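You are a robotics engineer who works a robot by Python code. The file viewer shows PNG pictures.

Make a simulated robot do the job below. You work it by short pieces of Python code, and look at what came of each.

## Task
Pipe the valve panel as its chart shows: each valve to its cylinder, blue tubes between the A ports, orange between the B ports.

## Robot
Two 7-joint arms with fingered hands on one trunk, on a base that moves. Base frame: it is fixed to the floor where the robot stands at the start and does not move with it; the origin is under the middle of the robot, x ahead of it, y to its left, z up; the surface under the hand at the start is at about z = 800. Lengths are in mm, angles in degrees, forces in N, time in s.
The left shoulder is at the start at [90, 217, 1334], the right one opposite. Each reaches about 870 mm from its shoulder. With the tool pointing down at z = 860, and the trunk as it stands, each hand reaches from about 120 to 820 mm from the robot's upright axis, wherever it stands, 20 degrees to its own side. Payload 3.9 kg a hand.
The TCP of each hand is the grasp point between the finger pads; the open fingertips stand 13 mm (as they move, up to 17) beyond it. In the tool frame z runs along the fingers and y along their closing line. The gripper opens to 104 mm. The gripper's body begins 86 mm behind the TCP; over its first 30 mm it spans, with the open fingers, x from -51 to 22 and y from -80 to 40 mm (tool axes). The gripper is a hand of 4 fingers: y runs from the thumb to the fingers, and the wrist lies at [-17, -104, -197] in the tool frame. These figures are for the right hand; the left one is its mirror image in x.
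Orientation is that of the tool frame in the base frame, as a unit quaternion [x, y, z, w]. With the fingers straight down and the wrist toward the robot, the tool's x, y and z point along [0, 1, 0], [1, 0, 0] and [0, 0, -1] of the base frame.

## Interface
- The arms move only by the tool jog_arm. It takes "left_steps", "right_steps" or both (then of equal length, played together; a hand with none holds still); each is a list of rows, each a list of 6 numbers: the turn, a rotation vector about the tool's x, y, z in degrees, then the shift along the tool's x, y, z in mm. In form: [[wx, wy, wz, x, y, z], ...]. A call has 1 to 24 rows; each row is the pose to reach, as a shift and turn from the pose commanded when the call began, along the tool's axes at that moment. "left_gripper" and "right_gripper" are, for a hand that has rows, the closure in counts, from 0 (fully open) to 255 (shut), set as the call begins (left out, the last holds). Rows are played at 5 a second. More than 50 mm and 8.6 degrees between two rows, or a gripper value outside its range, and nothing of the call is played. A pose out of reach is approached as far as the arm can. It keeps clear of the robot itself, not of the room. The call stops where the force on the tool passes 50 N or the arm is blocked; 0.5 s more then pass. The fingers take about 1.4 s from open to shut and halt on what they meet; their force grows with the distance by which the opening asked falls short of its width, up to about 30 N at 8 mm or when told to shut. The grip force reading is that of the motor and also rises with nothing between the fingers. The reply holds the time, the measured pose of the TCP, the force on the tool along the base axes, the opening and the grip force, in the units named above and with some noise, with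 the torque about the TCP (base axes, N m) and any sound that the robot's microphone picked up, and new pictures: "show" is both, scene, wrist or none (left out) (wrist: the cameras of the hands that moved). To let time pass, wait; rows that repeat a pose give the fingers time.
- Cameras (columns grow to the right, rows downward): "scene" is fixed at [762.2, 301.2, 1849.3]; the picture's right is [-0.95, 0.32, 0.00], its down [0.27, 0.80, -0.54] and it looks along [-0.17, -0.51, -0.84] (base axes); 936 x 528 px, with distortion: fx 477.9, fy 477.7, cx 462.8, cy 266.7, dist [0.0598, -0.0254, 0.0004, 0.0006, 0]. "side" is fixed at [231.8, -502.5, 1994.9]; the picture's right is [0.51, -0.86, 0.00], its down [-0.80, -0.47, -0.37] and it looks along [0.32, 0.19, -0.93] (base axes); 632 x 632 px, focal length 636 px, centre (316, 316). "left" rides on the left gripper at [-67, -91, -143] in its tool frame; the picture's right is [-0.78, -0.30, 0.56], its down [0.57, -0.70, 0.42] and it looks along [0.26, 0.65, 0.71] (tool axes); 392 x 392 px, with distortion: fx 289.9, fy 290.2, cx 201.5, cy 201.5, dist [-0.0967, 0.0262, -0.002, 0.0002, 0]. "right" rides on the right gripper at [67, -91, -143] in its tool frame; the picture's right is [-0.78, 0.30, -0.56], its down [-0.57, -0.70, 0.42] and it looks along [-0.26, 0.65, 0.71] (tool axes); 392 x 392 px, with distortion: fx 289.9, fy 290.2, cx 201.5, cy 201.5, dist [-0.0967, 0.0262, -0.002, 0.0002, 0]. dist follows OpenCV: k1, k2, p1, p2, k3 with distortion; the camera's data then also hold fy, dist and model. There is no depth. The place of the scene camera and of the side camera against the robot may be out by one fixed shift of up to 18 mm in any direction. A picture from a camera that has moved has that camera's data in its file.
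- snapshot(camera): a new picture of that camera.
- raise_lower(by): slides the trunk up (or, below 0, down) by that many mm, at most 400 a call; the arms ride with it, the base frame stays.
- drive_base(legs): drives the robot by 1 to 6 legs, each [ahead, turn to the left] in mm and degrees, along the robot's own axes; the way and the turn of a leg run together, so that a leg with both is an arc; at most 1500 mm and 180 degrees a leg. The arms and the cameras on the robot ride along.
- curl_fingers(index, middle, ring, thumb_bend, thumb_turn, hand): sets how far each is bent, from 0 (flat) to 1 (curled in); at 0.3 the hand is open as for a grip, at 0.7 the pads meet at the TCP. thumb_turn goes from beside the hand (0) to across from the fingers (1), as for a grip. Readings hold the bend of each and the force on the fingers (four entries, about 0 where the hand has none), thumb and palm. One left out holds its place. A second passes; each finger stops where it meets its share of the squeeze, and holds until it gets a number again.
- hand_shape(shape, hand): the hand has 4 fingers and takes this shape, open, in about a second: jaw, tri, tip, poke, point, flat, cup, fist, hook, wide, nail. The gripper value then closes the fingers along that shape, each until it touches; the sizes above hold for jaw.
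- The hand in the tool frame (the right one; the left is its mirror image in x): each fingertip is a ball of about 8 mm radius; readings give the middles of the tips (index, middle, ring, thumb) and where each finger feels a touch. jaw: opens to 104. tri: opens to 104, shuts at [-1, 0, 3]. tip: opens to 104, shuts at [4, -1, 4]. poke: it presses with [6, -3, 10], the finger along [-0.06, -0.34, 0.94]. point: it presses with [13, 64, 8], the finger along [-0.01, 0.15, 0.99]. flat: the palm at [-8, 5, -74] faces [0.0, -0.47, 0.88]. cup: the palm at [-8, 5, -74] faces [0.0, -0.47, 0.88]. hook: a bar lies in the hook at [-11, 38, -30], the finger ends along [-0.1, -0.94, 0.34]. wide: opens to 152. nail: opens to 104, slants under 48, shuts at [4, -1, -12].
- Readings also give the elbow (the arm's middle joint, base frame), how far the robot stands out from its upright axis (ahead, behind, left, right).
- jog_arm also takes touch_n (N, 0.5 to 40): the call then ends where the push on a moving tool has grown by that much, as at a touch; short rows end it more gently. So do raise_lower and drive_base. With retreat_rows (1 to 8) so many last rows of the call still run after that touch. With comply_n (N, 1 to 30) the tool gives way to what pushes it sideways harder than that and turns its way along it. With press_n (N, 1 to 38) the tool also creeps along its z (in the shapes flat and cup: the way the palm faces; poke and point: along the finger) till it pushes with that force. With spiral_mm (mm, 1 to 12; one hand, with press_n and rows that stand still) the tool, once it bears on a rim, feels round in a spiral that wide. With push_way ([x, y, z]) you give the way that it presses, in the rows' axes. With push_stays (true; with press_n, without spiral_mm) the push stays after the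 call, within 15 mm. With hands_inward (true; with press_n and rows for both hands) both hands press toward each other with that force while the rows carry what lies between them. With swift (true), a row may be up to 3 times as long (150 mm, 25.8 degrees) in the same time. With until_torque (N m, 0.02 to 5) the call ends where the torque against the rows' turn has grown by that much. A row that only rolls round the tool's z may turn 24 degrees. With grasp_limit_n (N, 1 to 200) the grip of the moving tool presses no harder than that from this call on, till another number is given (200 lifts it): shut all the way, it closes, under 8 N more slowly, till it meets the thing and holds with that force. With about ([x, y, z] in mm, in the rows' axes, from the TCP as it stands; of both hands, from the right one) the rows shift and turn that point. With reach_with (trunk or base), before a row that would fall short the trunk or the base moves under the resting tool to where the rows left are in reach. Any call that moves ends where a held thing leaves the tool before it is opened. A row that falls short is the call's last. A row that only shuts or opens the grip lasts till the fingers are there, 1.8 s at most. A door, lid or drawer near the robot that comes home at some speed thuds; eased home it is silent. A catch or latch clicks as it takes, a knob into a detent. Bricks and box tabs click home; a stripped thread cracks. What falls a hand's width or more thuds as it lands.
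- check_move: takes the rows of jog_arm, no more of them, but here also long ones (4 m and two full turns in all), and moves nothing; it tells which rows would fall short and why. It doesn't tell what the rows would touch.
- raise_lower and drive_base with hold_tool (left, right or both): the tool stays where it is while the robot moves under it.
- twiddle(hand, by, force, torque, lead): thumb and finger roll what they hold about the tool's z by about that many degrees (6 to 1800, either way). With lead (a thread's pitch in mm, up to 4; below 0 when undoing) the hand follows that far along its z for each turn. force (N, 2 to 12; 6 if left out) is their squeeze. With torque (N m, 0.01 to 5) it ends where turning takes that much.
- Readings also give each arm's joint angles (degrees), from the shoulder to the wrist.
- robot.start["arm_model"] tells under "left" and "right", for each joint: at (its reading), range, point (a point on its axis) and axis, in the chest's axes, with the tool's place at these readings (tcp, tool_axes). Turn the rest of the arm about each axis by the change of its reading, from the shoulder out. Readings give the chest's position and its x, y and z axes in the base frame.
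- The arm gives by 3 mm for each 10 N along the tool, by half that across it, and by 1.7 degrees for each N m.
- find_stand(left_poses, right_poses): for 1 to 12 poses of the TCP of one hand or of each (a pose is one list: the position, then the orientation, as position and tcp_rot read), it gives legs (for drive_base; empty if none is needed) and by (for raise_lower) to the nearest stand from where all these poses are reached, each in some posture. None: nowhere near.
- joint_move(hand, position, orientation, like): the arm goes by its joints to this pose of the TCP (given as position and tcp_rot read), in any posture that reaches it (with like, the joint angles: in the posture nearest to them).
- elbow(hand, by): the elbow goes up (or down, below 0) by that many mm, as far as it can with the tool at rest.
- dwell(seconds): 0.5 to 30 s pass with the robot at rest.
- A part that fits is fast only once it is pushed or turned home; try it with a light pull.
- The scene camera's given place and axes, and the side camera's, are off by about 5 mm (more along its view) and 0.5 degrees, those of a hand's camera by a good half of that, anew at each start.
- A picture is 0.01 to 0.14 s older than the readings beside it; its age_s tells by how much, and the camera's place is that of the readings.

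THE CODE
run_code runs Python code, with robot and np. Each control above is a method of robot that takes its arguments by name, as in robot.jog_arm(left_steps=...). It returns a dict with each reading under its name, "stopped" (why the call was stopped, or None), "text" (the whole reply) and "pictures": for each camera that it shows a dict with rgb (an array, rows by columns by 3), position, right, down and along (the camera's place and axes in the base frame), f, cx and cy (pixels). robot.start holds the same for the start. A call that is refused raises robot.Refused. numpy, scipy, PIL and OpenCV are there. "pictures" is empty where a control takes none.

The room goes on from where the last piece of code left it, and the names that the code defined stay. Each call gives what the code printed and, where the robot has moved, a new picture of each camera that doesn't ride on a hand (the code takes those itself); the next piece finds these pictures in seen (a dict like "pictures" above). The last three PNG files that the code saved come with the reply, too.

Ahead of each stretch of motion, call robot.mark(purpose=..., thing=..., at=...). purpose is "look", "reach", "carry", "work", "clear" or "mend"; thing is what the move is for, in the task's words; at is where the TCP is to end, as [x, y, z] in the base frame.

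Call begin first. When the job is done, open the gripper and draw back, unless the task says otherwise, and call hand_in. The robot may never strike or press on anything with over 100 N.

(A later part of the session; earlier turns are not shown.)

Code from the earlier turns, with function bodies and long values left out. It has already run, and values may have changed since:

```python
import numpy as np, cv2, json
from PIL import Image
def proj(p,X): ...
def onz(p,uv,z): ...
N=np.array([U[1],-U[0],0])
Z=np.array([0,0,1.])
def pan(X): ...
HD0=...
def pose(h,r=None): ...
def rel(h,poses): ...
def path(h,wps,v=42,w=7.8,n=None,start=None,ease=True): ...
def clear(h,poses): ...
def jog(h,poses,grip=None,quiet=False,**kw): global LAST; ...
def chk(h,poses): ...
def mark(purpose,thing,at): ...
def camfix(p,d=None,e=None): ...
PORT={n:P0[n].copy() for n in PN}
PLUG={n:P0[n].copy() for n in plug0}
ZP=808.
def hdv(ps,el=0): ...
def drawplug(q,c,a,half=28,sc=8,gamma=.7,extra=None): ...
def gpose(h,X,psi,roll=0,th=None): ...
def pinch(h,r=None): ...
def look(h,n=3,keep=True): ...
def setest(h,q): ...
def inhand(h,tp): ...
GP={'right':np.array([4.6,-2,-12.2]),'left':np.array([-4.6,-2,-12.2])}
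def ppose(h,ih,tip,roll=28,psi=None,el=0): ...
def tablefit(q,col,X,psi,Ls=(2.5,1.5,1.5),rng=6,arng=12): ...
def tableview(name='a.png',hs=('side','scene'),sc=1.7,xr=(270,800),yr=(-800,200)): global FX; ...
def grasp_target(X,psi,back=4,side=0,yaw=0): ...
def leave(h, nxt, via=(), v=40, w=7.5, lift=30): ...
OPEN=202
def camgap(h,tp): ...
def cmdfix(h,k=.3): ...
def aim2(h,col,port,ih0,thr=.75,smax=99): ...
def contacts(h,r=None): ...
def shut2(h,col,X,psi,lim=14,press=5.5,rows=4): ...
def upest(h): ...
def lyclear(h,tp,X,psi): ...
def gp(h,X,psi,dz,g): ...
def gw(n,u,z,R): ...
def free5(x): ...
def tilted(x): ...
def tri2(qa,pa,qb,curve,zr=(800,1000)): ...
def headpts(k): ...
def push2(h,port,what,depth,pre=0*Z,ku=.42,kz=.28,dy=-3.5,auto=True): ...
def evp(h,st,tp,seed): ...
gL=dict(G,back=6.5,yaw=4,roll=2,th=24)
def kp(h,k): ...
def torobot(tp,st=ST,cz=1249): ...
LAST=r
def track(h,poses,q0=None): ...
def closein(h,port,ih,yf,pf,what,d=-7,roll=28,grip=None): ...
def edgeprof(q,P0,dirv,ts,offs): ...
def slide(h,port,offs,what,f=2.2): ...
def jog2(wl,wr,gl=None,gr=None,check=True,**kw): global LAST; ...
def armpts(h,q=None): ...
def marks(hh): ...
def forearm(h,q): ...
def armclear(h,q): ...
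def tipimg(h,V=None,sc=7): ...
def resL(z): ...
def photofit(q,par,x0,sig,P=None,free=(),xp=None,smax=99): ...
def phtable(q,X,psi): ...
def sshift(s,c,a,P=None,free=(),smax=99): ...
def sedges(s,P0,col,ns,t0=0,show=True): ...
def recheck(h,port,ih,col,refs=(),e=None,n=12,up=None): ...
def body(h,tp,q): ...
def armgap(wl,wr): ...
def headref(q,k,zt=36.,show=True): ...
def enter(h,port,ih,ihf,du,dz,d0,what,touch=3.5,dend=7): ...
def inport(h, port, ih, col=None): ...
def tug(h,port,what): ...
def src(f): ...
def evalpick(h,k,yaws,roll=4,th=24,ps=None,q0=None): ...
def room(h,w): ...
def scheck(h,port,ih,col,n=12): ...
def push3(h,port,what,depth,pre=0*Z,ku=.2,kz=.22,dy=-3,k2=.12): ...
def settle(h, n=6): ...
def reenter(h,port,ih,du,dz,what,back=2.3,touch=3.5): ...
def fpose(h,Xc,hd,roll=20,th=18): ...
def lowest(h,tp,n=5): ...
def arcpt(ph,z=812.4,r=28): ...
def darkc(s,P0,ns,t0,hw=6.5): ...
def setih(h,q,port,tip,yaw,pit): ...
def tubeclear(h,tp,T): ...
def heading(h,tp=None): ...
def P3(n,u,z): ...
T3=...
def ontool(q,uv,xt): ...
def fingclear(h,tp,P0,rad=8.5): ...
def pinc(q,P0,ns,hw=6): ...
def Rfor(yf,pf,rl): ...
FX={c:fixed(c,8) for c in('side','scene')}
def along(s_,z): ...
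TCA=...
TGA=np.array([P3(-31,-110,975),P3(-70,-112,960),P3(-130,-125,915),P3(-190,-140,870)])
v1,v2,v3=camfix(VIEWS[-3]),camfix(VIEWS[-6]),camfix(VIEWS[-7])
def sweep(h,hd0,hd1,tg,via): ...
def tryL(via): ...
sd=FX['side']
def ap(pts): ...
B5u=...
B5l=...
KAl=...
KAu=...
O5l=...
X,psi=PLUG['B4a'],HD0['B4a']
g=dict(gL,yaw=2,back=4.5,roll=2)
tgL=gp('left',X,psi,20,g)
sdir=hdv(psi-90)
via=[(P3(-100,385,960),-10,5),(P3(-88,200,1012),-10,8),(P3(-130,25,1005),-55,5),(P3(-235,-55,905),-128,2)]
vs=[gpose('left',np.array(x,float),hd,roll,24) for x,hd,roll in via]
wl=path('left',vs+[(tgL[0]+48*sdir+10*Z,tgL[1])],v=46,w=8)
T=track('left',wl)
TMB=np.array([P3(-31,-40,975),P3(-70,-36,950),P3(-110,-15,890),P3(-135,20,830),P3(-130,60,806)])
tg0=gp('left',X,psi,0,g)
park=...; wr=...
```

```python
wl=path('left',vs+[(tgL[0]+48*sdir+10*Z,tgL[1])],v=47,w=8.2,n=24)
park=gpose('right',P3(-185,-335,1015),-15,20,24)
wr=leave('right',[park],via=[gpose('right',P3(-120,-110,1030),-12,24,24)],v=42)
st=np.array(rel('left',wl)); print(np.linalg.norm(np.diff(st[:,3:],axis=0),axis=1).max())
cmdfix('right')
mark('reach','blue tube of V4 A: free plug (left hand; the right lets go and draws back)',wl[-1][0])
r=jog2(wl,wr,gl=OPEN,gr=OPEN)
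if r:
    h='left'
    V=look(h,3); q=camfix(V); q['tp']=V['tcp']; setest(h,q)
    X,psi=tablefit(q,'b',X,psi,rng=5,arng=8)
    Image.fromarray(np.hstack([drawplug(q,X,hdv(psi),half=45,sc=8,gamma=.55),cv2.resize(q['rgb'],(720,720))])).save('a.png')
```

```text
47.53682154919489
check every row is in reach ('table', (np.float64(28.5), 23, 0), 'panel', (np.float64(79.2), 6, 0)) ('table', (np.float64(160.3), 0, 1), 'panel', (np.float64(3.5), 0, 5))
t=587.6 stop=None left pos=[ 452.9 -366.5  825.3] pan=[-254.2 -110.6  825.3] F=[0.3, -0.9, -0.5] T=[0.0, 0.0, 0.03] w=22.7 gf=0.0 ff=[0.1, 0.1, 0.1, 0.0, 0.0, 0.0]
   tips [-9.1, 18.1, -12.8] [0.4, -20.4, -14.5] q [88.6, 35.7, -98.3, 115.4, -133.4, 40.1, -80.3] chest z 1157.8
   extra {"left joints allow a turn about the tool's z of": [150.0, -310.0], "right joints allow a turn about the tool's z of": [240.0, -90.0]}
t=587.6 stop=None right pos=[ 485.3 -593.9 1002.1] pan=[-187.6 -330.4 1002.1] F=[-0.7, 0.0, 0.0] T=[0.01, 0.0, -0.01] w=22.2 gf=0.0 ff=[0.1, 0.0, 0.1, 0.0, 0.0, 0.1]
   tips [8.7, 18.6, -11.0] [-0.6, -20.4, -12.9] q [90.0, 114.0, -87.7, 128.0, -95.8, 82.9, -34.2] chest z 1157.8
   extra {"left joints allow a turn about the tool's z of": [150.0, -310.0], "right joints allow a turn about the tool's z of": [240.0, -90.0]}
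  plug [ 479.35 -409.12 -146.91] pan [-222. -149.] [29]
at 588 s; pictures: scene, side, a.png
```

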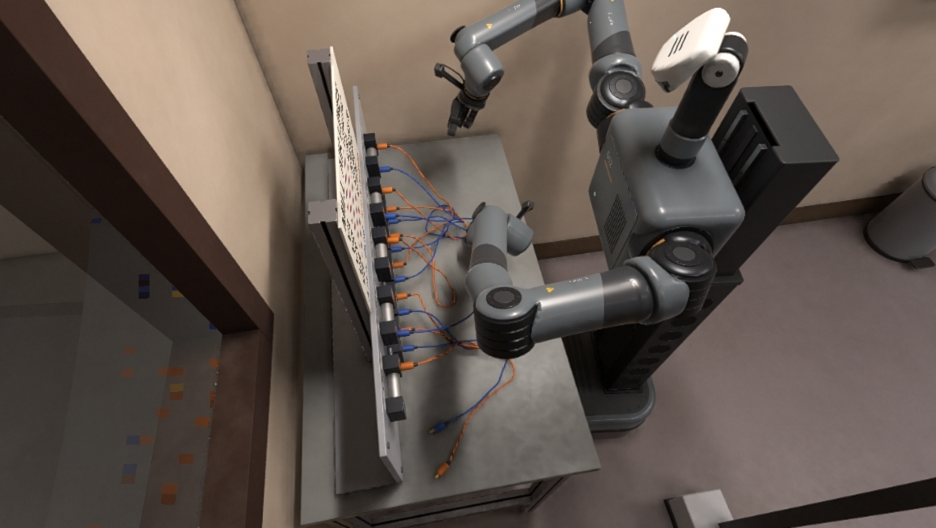

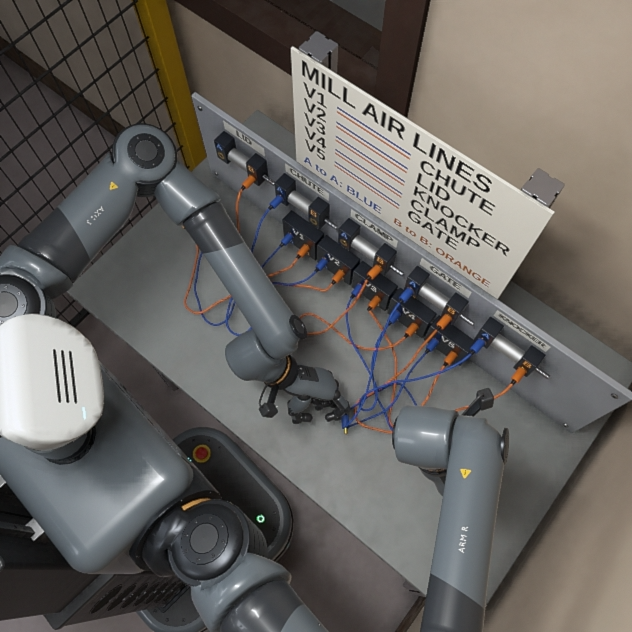

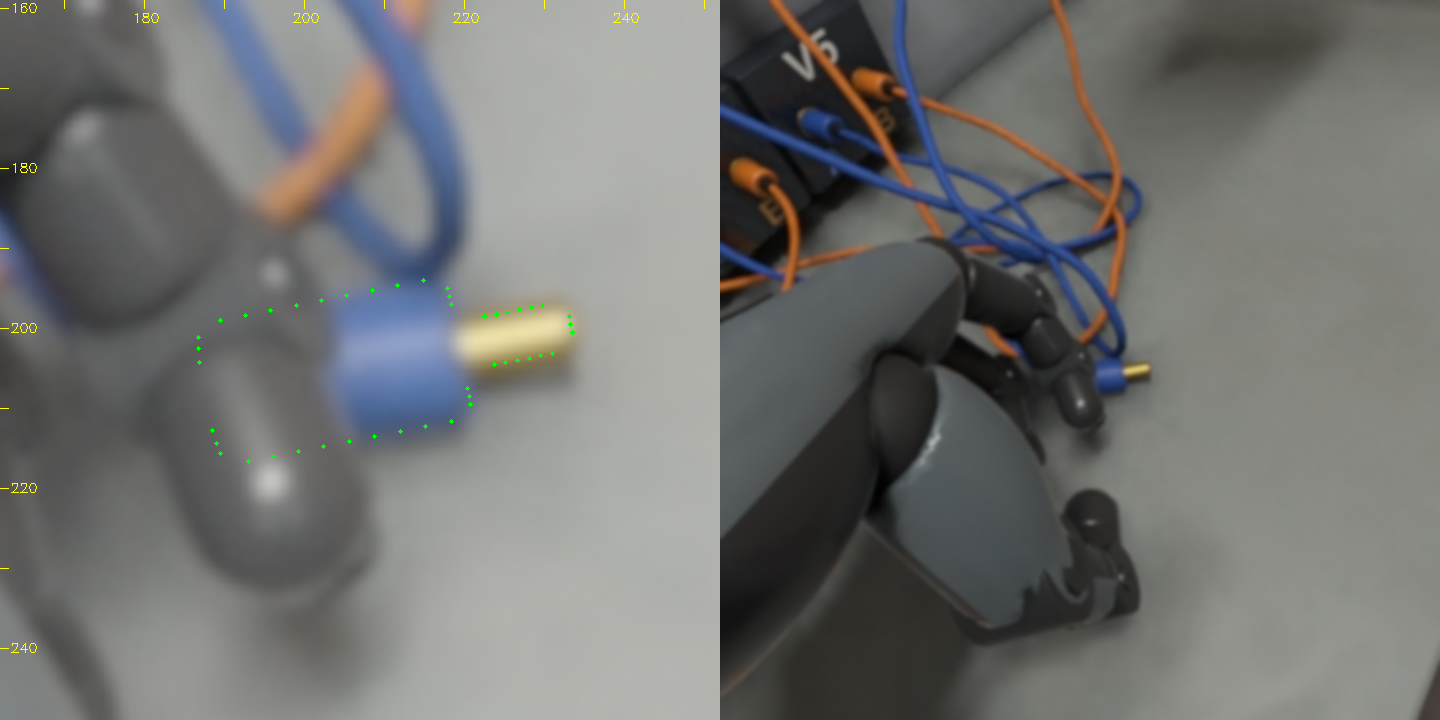

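```python
print(pan(LAST['right_elbow']).round(), armclear('right',np.array(LAST['right_joint angles'])))
X=np.array([479.6,-408.6,ZP]); psi=-147.3
tgL=gp(h,X,psi,19,g)
w=path(h,[(tgL[0]+20*sdir+2*Z,tgL[1]),tgL],v=14)
print(len(w),[lyclear(h,x,X,psi)[0] for x in w])
mark('reach','blue tube of V4 A: free plug',tgL[0])
r=jog(h,w,grip=OPEN)
V=look(h,3); q=camfix(V); q['tp']=V['tcp']; setest(h,q)
X,psi=tablefit(q,'b',X,psi,rng=5,arng=12)
X,psi=phtable(q,X,psi)
print('pinch off',(pinch(h)-grasp_target(X,psi,g['back'])[0]).round(1),heading(h))
Image.fromarray(np.hstack([drawplug(q,X,hdv(psi),half=45,sc=8,gamma=.55),cv2.resize(q['rgb'],(720,720))])).save('a.png')
```

```text
[[-549. -443. 1264.]] (37, 'wall')
5 [18.2, 9.3, 4.6, 7.8, 11.2]
t=588.9 stop=None left pos=[ 484.5 -406.7  812. ] pan=[-216.9 -145.5  812. ] F=[-0.2, 0.9, -0.3] T=[0.01, -0.02, 0.0] w=22.7 gf=0.0 ff=[0.1, 0.1, 0.0, 0.0, 0.0, 0.0]
   tips [-9.1, 18.1, -12.8] [0.4, -20.4, -14.5] q [88.5, 29.8, -98.7, 103.4, -128.5, 35.4, -85.0] chest z 1157.8
   extra {"left joints allow a turn about the tool's z of": [140.0, -320.0]}
  plug [ 478.88 -408.71 -147.02] pan [-222. -148.] [37]
  photo [ 478.48 -408.26 -147.24] 2.7
pinch off [ 1.8 -0.3 17.1] -145.4
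at 589 s; pictures: scene, side, a.png
```

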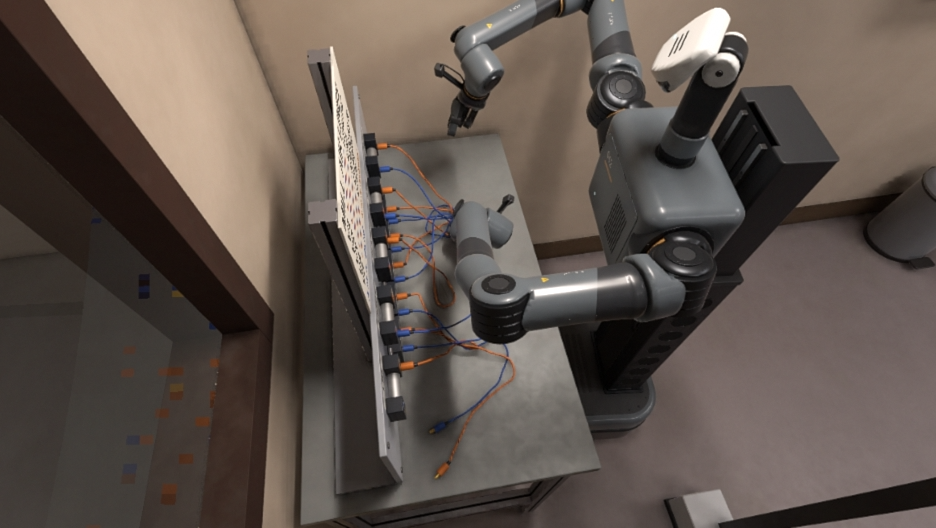

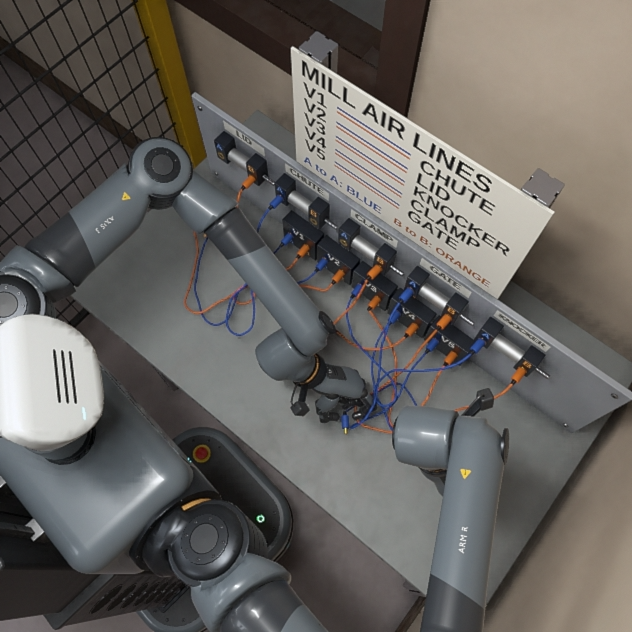

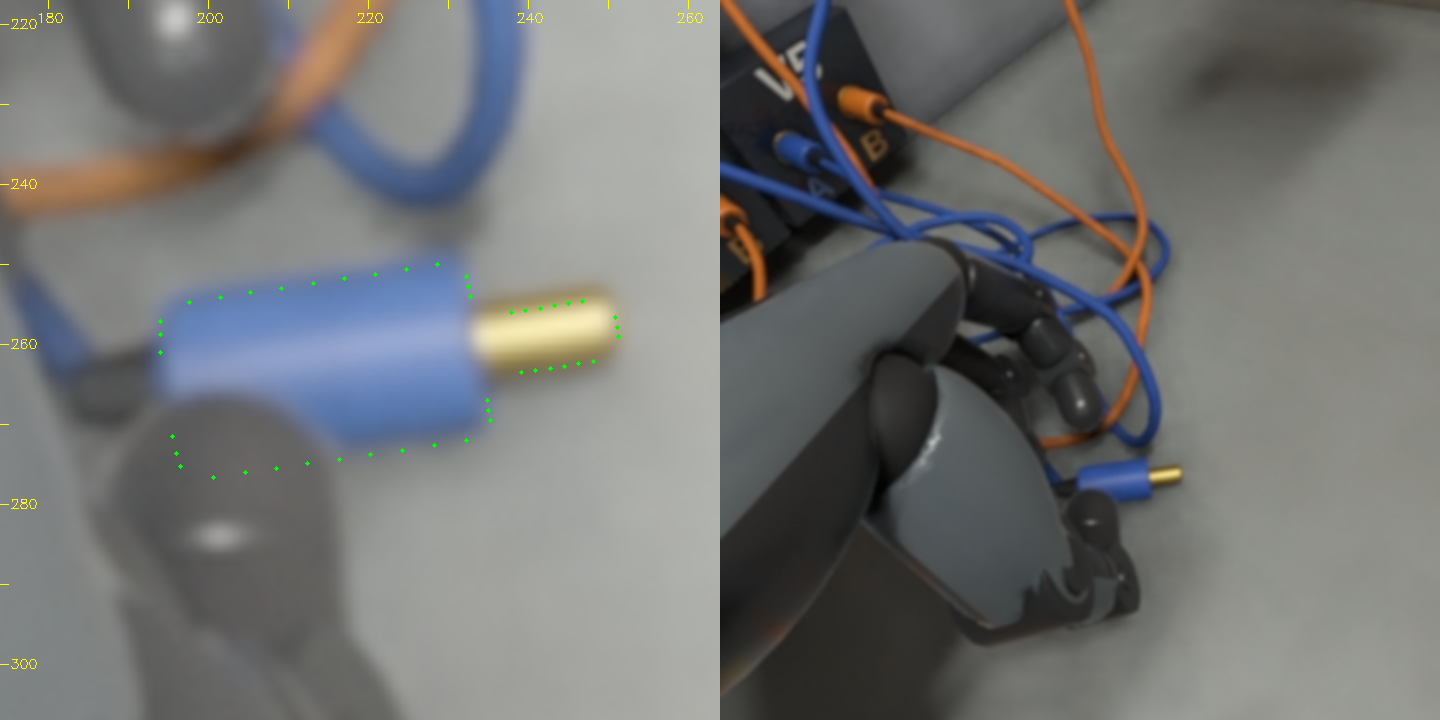

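```python
tp=pose(h); tips=np.array(LAST['left_fingertips']); W=tp[0]+tips@tp[1].T
a=hdv(psi); l=hdv(psi+90)
tg0=gp(h,X,psi,0,g); W0=tg0[0]+tips@tg0[1].T
print('tips at grasp: along, lateral(+ = tube side), height'); print(np.c_[(W0-X)@a,(W0-X)@l,W0[:,2]-801.4].round(1))
o5=[(177,241),(186,240),(196,238),(205,235),(212,229),(218,221)]
P=onz(q,np.array(o5,float),803.8); print(np.c_[(P-X)@a,(P-X)@l].round(1))
b5=[(214,233),(220,238),(227,241)]
for z in (804,808): P=onz(q,np.array(b5,float),z); print(np.c_[(P-X)@a,(P-X)@l].round(1))
print(lowest(h,tg0))
```

```text
tips at grasp: along, lateral(+ = tube side), height
[[ -5.5  20.6   7.5]
 [-30.7  -5.8  31.4]
 [-51.9 -14.2  32. ]
 [ -5.5 -19.1   8.8]]
[[-24.2  21.8]
 [-17.9  21.6]
 [-11.   21.9]
 [ -4.7  23.1]
 [  0.5  26.8]
 [  5.2  32.3]]
[[ 1.5 23.4]
 [ 5.1 19. ]
 [ 9.4 16. ]]
[[ 1.8 21.3]
 [ 5.3 16.9]
 [ 9.5 14. ]]
[(0, -1.9), (4, -0.2), (10, 3.0), (1, 3.1), (11, 6.7)]
at 589 s; pictures: none, as the robot has not moved
```

```python
g=dict(gL,yaw=3,back=5,roll=2,side=-5.0)
mark('reach','blue tube of V4 A: free plug',gp(h,X,psi,0,g)[0])
z0=pinch(h)[2]-ZP
rows=[gp(h,X,psi,dz,dict(g,side=s_)) for dz,s_ in ((13,-2.5),(9,-4.5),(5.5,-5),(3,-5.2),(1,-5.5),(-.8,-6),(-2.4,-6),(-4,-6),(-5.2,-6))]
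r=jog(h,rows,touch_n=3)
print('pinch height',round(pinch(h)[2]-ZP,1),r.get('left_touch'))
V=look(h,2); q=camfix(V); q['tp']=V['tcp']; setest(h,q)
X,psi=tablefit(q,'b',X,psi,rng=5,arng=12)
print('pinch off',((pinch(h)-X)@np.c_[hdv(psi),hdv(psi+90)]).round(1),heading(h))
Image.fromarray(np.hstack([drawplug(q,X,hdv(psi),half=45,sc=8,gamma=.55),cv2.resize(q['rgb'],(720,720))])).save('a.png')
```

```text
t=591.1 stop=stopped in row 8 (left hand): the force on the tool changed by as much as was asked; the commanded pose now lies on the row's line, as far along as the tool got left pos=[ 481.1 -401.5  797.3] pan=[-221.  -140.9  797.3] F=[-0.1, 0.0, 1.5] T=[-0.04, -0.06, 0.03] w=22.8 gf=0.1 ff=[0.1, 0.0, 0.1, 0.0, 0.0, 0.1]
   tips [-9.1, 18.1, -12.8] [0.4, -20.4, -14.5] q [86.1, 29.3, -98.8, 104.0, -133.0, 37.5, -81.8] chest z 1157.8
   extra {"left joints allow a turn about the tool's z of": [150.0, -320.0], 'stopped in row 8 (left hand)': "the force on the tool changed by as much as was asked; the commanded pose now lies on the row's line, as far along as the tool got"}
pinch height 2.1 None
  plug [ 479.15 -407.28 -150.18] pan [-222. -147.] [42]
pinch off [-5.4 -5.4] -144.1
at 591 s; pictures: scene, side, a.png
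```

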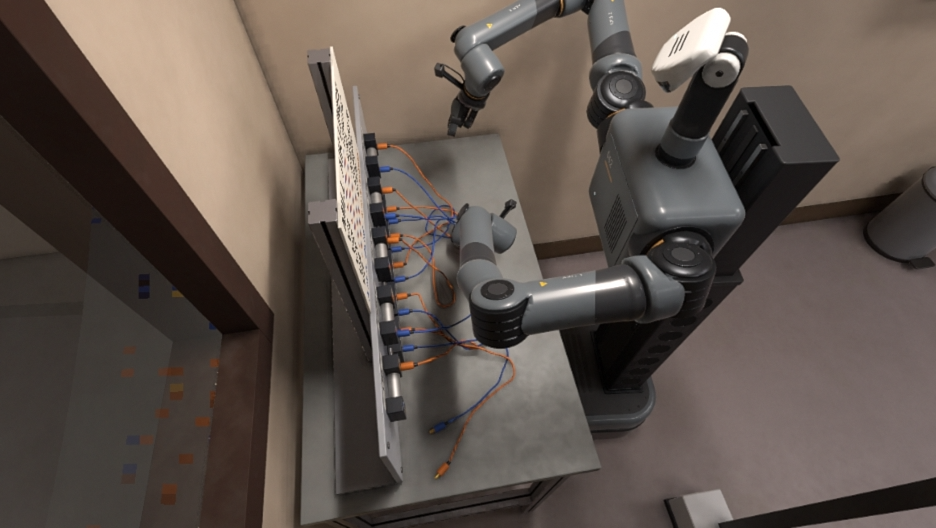

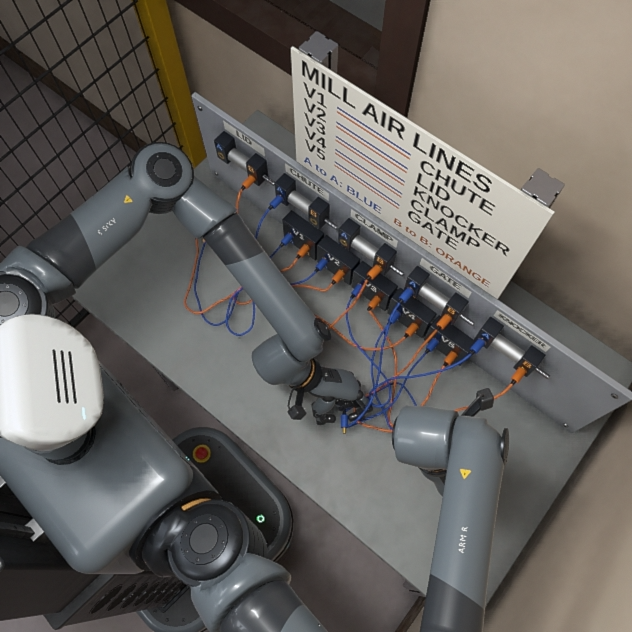

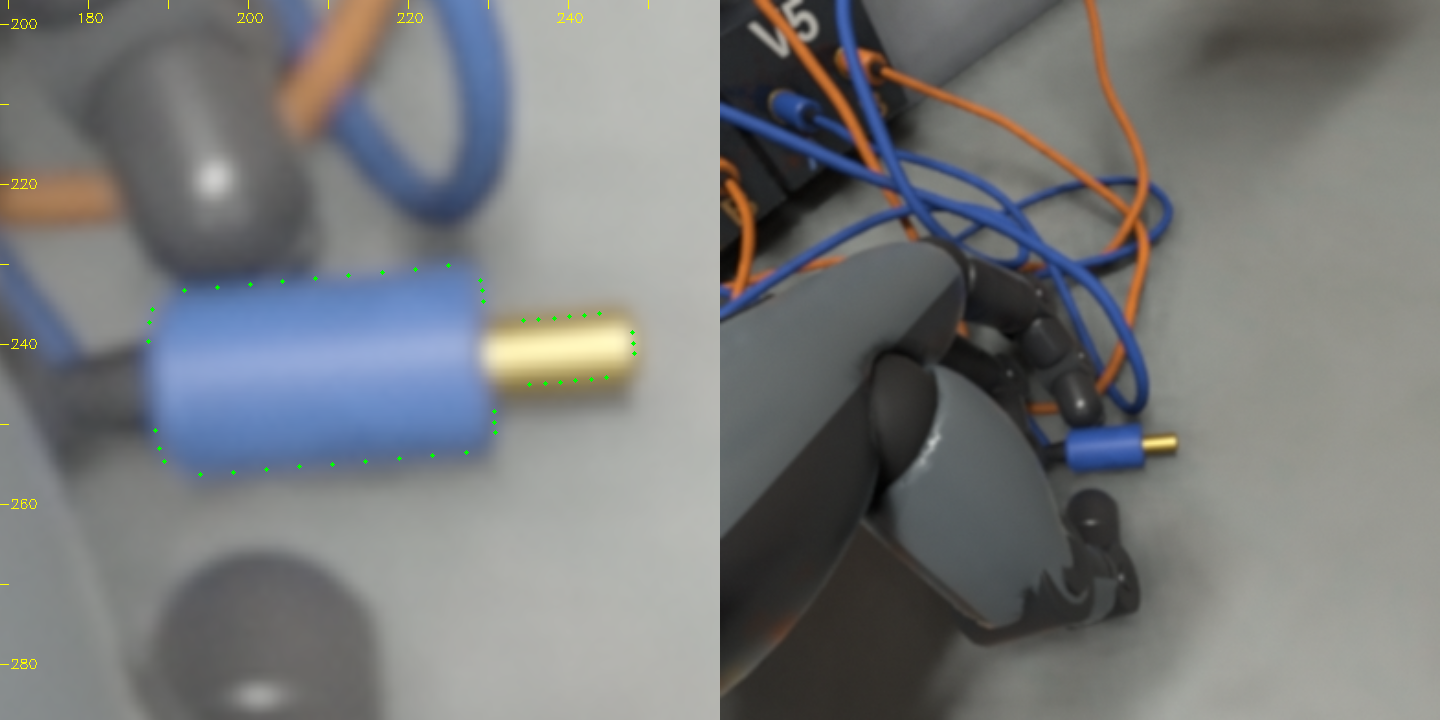

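```python
q,ih,im=shut2(h,'b',X-2*hdv(psi+90),psi,lim=16)
x,pf,P,rms=photofit(q,inhand(h,q['tp']),ih,[5,5,.05,30,4]); print(x.round(2),rms, round(pinch(h)[2]-ZP,1))
Image.fromarray(np.hstack([im,cv2.resize(q['rgb'],(540,540))])).save('a.png')
```

```text
t=593.5 stop=None left pos=[ 480.  -400.9  797.6] pan=[-222.2 -140.5  797.6] F=[0.5, 0.1, 5.2] T=[0.03, -0.01, 0.03] w=6.7 gf=15.5 ff=[13.6, 0.0, 0.0, 0.0, 15.9, 0.1]
   tips [-8.0, 7.9, -11.9] [-0.1, -15.1, -13.4] q [86.0, 29.2, -98.8, 103.8, -132.9, 37.4, -81.8] chest z 1157.8
   extra {'left_mean force': [0.89, 0.19, 5.45], 'left_touch': [[-4.5, 3.3, -9.3], None, None, [-0.8, -9.1, -8.1]], 'right_mean force': [-0.07, 0.17, 0.12], "left joints allow a turn about the tool's z of": [140.0, -320.0]}
  plug [ 476.34 -399.96 -157.11] pan [-226. -140.] [29]
  gripped [  3.51  -2.24  -1.54 -13.09   0.49] [array([ 0. ,  5.2, -3. ]), array([-0.2, -7.6, -4.9])]
[  3.52  -2.68  -1.53 -12.29  -1.36] 2.434716427076401 1.5
at 594 s; pictures: scene, side, a.png
```

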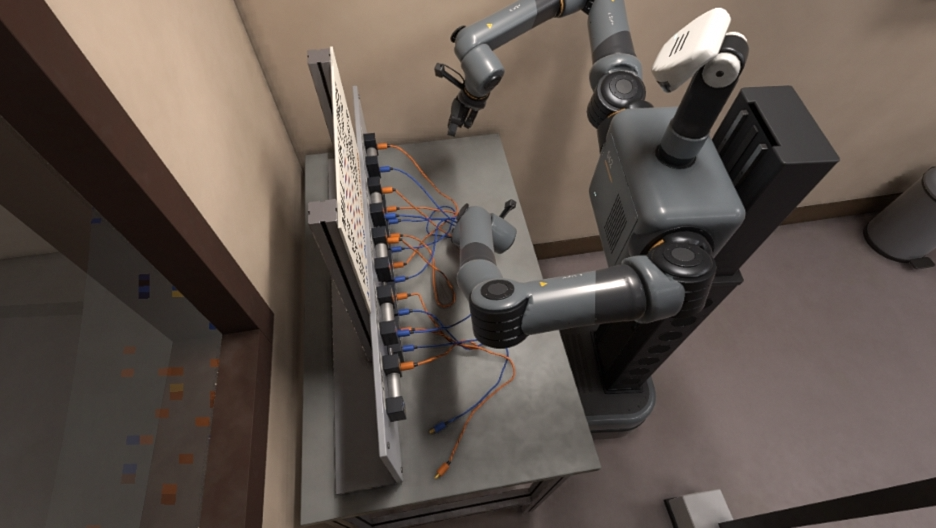

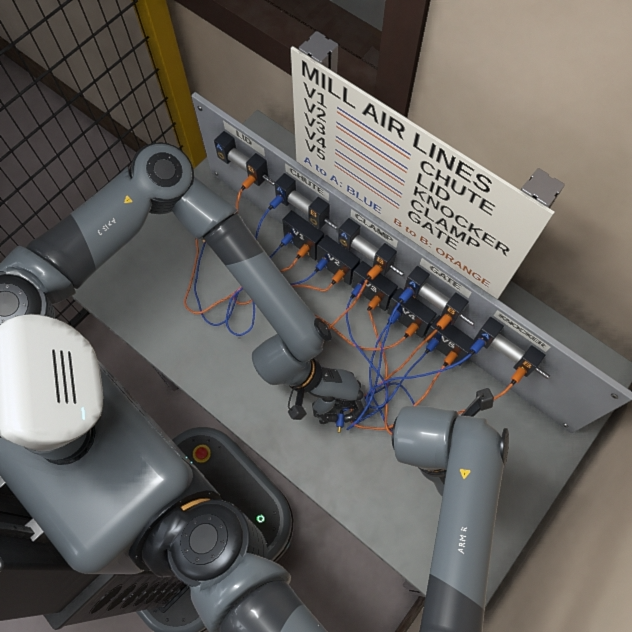

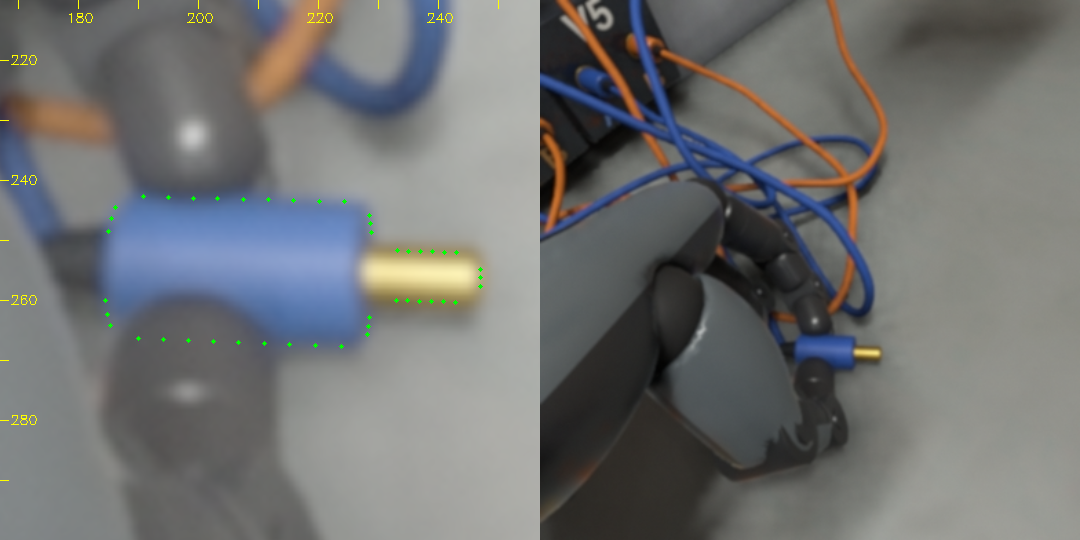

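```python
ih=x.copy(); ih[4]=0; ih[3]=-10; ih[2]=-3
what='blue tube V4 A to CLAMP A'; port='MA'; col='b'
p,R=pose(h); tgt=ppose(h,ih,PORT[port]-35*N,28)
head=[(p+3*Z+1*sdir,R),(p+8*Z+8*sdir,R)]
vs=[gpose(h,P3(-243,-98,838),-138,3,24),gpose(h,P3(-222,-25,915),-92,8,24),gpose(h,P3(-145,32,972),-25,22,24)]
w=head+path(h,vs+[tgt],v=26,w=8,start=head[-1])
print(len(w)); T=track(h,w); print(T[:,3].round().astype(int).tolist(),T[:,4].max()); room(h,w[:24]); armgap(w,[pose('right')])
print('CA',[int(tubeclear(h,x_,TCA)[0][1]) for x_ in w],'\nMB',[int(tubeclear(h,x_,TMB)[0][1]) for x_ in w],'\nGA',[int(tubeclear(h,x_,TGA)[0][1]) for x_ in w])
pe=ppose(h,ih,PORT[port]+10.7*N,28); print(camgap(h,pe),clear(h,[pe]))
print([pan(x_[0]+x_[1]@GP[h])[0].round().tolist()+[heading(h,x_)] for x_ in w])
```

```text
23
[32, 31, 30, 27, 22, 19, 16, 14, 14, 14, 14, 15, 16, 17, 18, 16, 15, 13, 13, 13, 13, 13, 13] 5.034582373902099e-13
  arm [128, 134, 147, 164, 174, 184, 191, 194, 197, 197, 198, 197, 196, 193, 190, 186, 180, 172, 157, 127, 96, 71, 58] hand [150, 154, 162, 173, 181, 186, 182, 179, 174, 169, 166, 163, 161, 158, 155, 151, 146, 138, 126, 107, 80, 56, 44] margin 13.0 err 0.0
arm gap [206, 206, 212, 223, 229, 222, 214, 205, 196, 188, 185, 185, 188, 193, 202, 205, 200, 195, 193, 197, 206, 215, 221]
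  left room (58, 'chart') margin 13.0 err 0.0 | right room (38, 'wall') margin 16.0 err 0.0
CA [115, 116, 118, 116, 115, 105, 95, 89, 87, 81, 77, 76, 76, 78, 80, 83, 84, 83, 82, 79, 77, 77, 78] 
MB [77, 76, 74, 71, 69, 75, 77, 71, 69, 72, 74, 76, 80, 84, 87, 89, 90, 88, 79, 69, 62, 56, 54] 
GA [-13, -5, 8, 15, 35, 54, 71, 86, 99, 109, 119, 128, 136, 139, 141, 142, 139, 135, 129, 121, 117, 117, 116]
('cam n max', np.float64(31.3), 'z', np.float64(1145.0), np.float64(1176.0), 'u', np.float64(46.0)) ('table', (np.float64(158.3), 0, 1), 'panel', (np.float64(-1.0), 0, 5))
[[-223.0, -139.0, 813.0, np.float64(-144.1)], [-227.0, -133.0, 818.0, np.float64(-144.1)], [-234.0, -121.0, 824.0, np.float64(-142.1)], [-243.0, -100.0, 836.0, np.float64(-138.5)], [-244.0, -84.0, 850.0, np.float64(-131.1)], [-242.0, -70.0, 864.0, np.float64(-123.2)], [-239.0, -56.0, 878.0, np.float64(-115.4)], [-234.0, -44.0, 892.0, np.float64(-107.5)], [-228.0, -34.0, 905.0, np.float64(-99.7)], [-222.0, -25.0, 915.0, np.float64(-91.9)], [-216.0, -16.0, 924.0, np.float64(-84.2)], [-210.0, -8.0, 933.0, np.float64(-76.5)], [-203.0, -0.0, 941.0, np.float64(-68.7)], [-195.0, 8.0, 949.0, np.float64(-61.0)], [-187.0, 15.0, 956.0, np.float64(-53.2)], [-177.0, 21.0, 962.0, np.float64(-45.5)], [-166.0, 26.0, 967.0, np.float64(-37.8)], [-154.0, 30.0, 970.0, np.float64(-30.1)], [-139.0, 33.0, 973.0, np.float64(-22.4)], [-117.0, 37.0, 975.0, np.float64(-14.8)], [-92.0, 40.0, 976.0, np.float64(-7.7)], [-72.0, 42.0, 977.0, np.float64(-2.5)], [-61.0, 43.0, 977.0, np.float64(0.1)]]
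at 594 s; pictures: none, as the robot has not moved
```

```python
cmdfix(h); mark('carry',what,tgt[0])
r=jog(h,w[:12],grip=255,grasp_limit_n=16)
print(contacts(h))
V=look(h,2); q=camfix(V); q['tp']=V['tcp']; setest(h,q)
x,pf,P,rms=photofit(q,inhand(h,q['tp']),ih,[5,5,.05,30,15]); print(x.round(2),rms)
c,a=inhand(h,q['tp'])(x)
Image.fromarray(np.hstack([drawplug(q,c,a,half=45,sc=6,gamma=.55),cv2.resize(q['rgb'],(540,540))])).save('a.png')
tableview('b.png',sc=2.0,xr=(420,760),yr=(-640,-200))
```

```text
t=596.3 stop=None left pos=[ 511.5 -273.1  917.8] pan=[-210.5   -9.4  917.8] F=[-0.3, 0.3, -0.3] T=[0.02, -0.01, 0.03] w=3.5 gf=16.0 ff=[15.0, 0.0, 0.0, 0.1, 14.3, 0.0]
   tips [-7.3, 6.8, -10.7] [1.5, -15.5, -12.5] q [84.8, 45.7, -79.7, 129.6, -121.3, 89.9, -26.3] chest z 1157.8
   extra {'left_touch': [[-4.1, 3.5, -8.1], None, None, [-2.4, -9.3, -6.8]], "left joints allow a turn about the tool's z of": [50.0, -240.0]}
[array([ 0.1,  5.4, -4.3]), array([ 1.8, -7.4, -5.4])]
[  3.76  -2.2   -2.99 -12.13   3.16] 3.5213447931934407
at 596 s; pictures: scene, side, a.png, b.png
```

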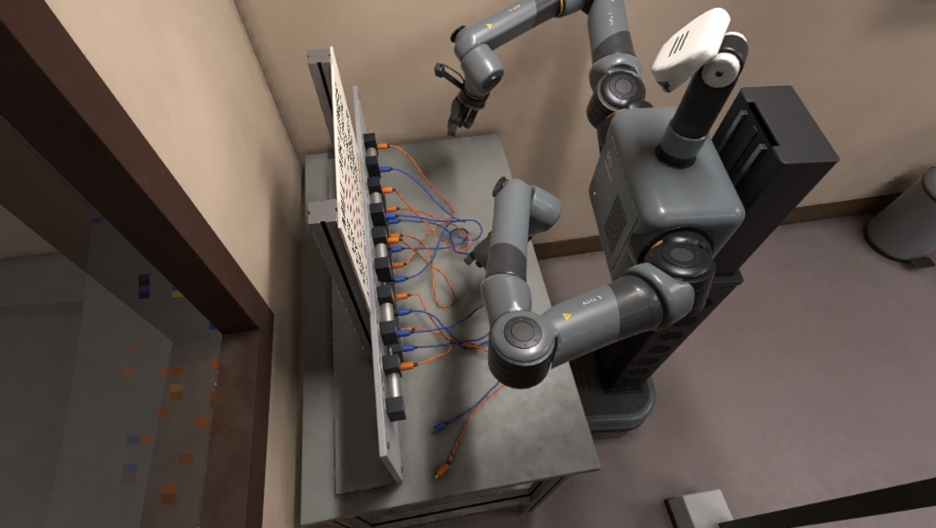

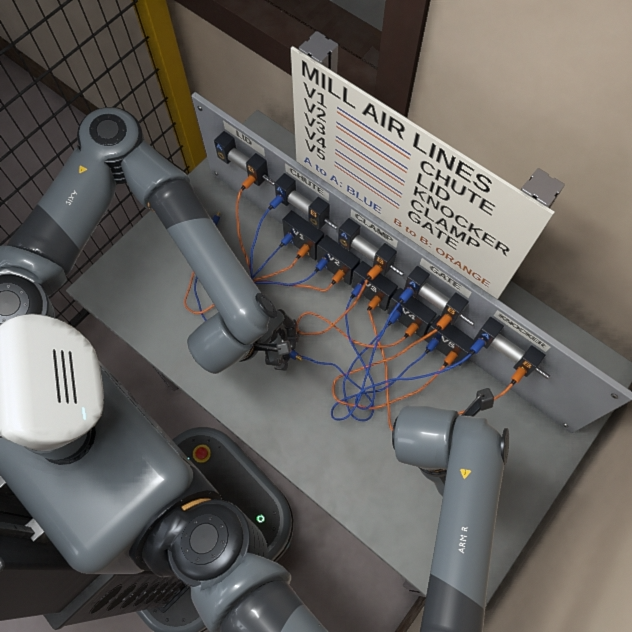

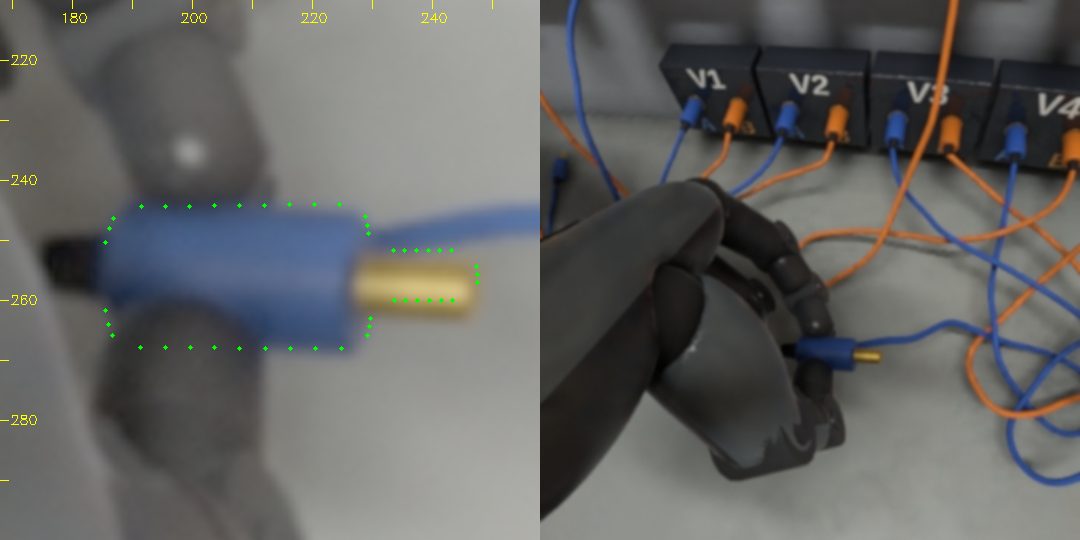

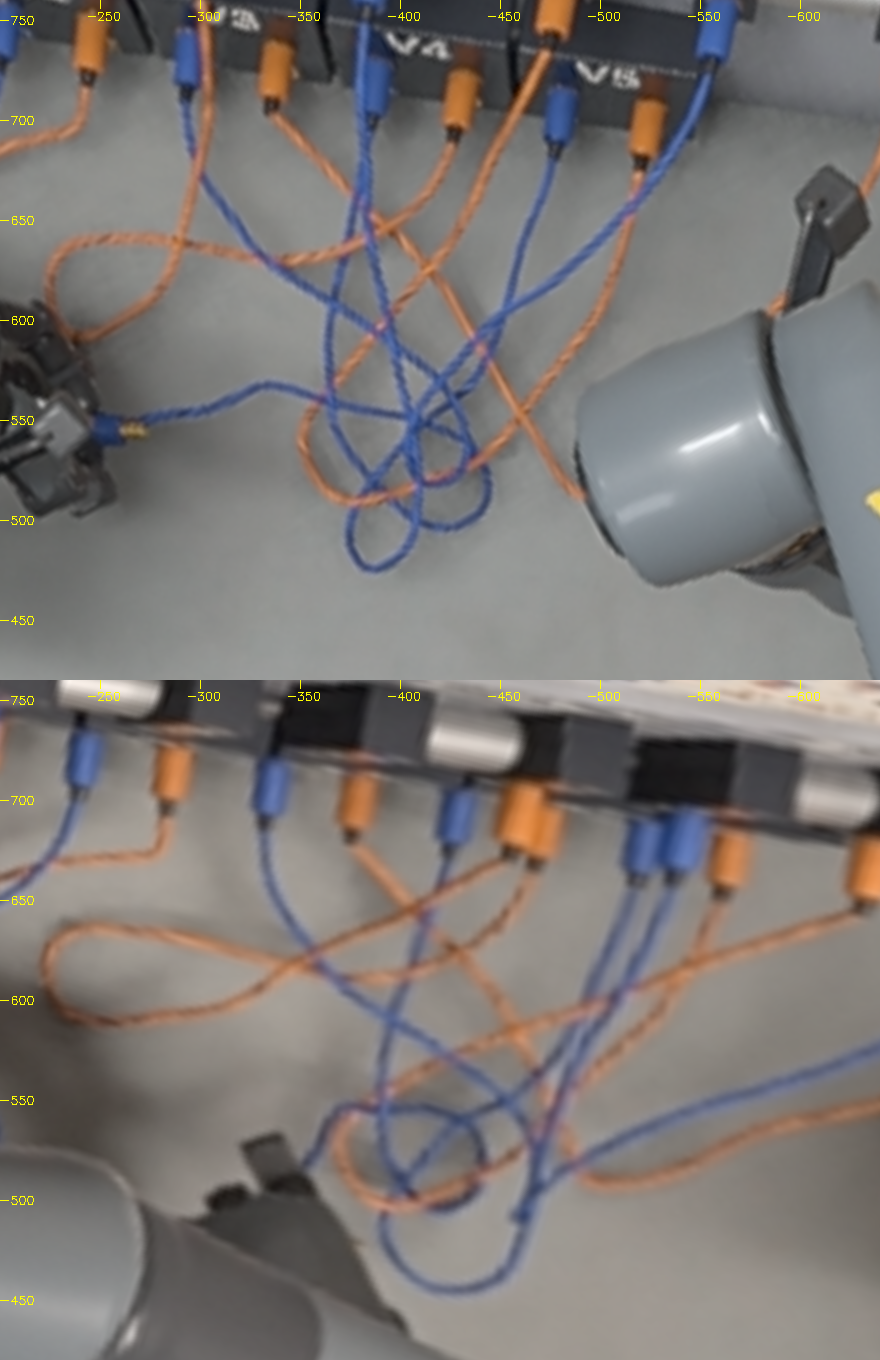

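```python
ih=np.array([3.8,-2.3,-4.3,-11,0.]); tgt=ppose(h,ih,PORT[port]-35*N,28)
w=path(h,[vs[2],tgt],v=26,w=8); print(len(w)); c=chk(h,w)
mark('carry',what,tgt[0]); r=jog(h,w)
print(contacts(h),upest(h))
ih[2]=.75*upest(h)-.8
q,ih2,im=aim2(h,col,port,ih,thr=.7)
Image.fromarray(im).save('b.png')
scheck(h,port,ih2,col); headref(q,port)
```

```text
12
check: every row is in reach
left fingertips at the last pose, as now bent (base frame): [[667.0, -236.0, 975.0], [636.0, -234.0, 1016.0], [617.0, -240.0, 1018.0], [664.0, -257.0, 986.0]] ('table', (np.float64(122.7), 0, 0), 'panel', (np.float64(44.2), 11, 5))
t=599.2 stop=None left pos=[ 667.  -249.3  966.9] pan=[-60.4  37.8 966.9] F=[0.0, -0.2, 0.0] T=[-0.04, -0.03, -0.01] w=3.5 gf=15.8 ff=[14.9, 0.0, 0.0, 0.0, 14.2, 0.0]
   tips [-7.3, 6.8, -10.7] [1.5, -15.5, -12.5] q [83.4, 44.9, -71.0, 94.0, -96.4, 100.7, 13.8] chest z 1157.9
   extra {'left_touch': [[-4.5, 3.2, -8.2], None, None, [-1.0, -10.1, -6.9]], "left joints allow a turn about the tool's z of": [140.0, -160.0]}
[array([ 0.5,  5.2, -4. ]), array([ 0.7, -8.5, -5.8])] -4.9
  reg ['MA'] shift [ 0.52 -0.03  0.06 -0.   -0.01  0.  ] res [0.]
  edge [  3.1  -2.2  -4.5 -13.4  -0.2] photo [  4.31  -0.87  -4.46 -13.81  -4.21] rms 3.7 
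  tip rel port [-33.11  -0.4   -0.64] axis [-4.8 -2.5]
[-33.11  -0.4   -0.64] zf -0.65 apparent tip 0.02 slope -0.056 expected pin 0.27 body 0.83 upper edge -6.9
 pin [(-13.9, 7), (-13.9, 11), (-13.9, 12), (-13.9, 10)]
 body [(-2.1, 20), (-2.0, 28), (-2.0, 31), (-1.9, 30), (-1.9, 28)]
   edges [-8.83  5.78] centre -1.52 width 14.6 levels [109.  14. 144.]
   head MA edges 13.39 -13.5 centre -0.05
at 599 s; pictures: scene, side, b.png, a.png
```

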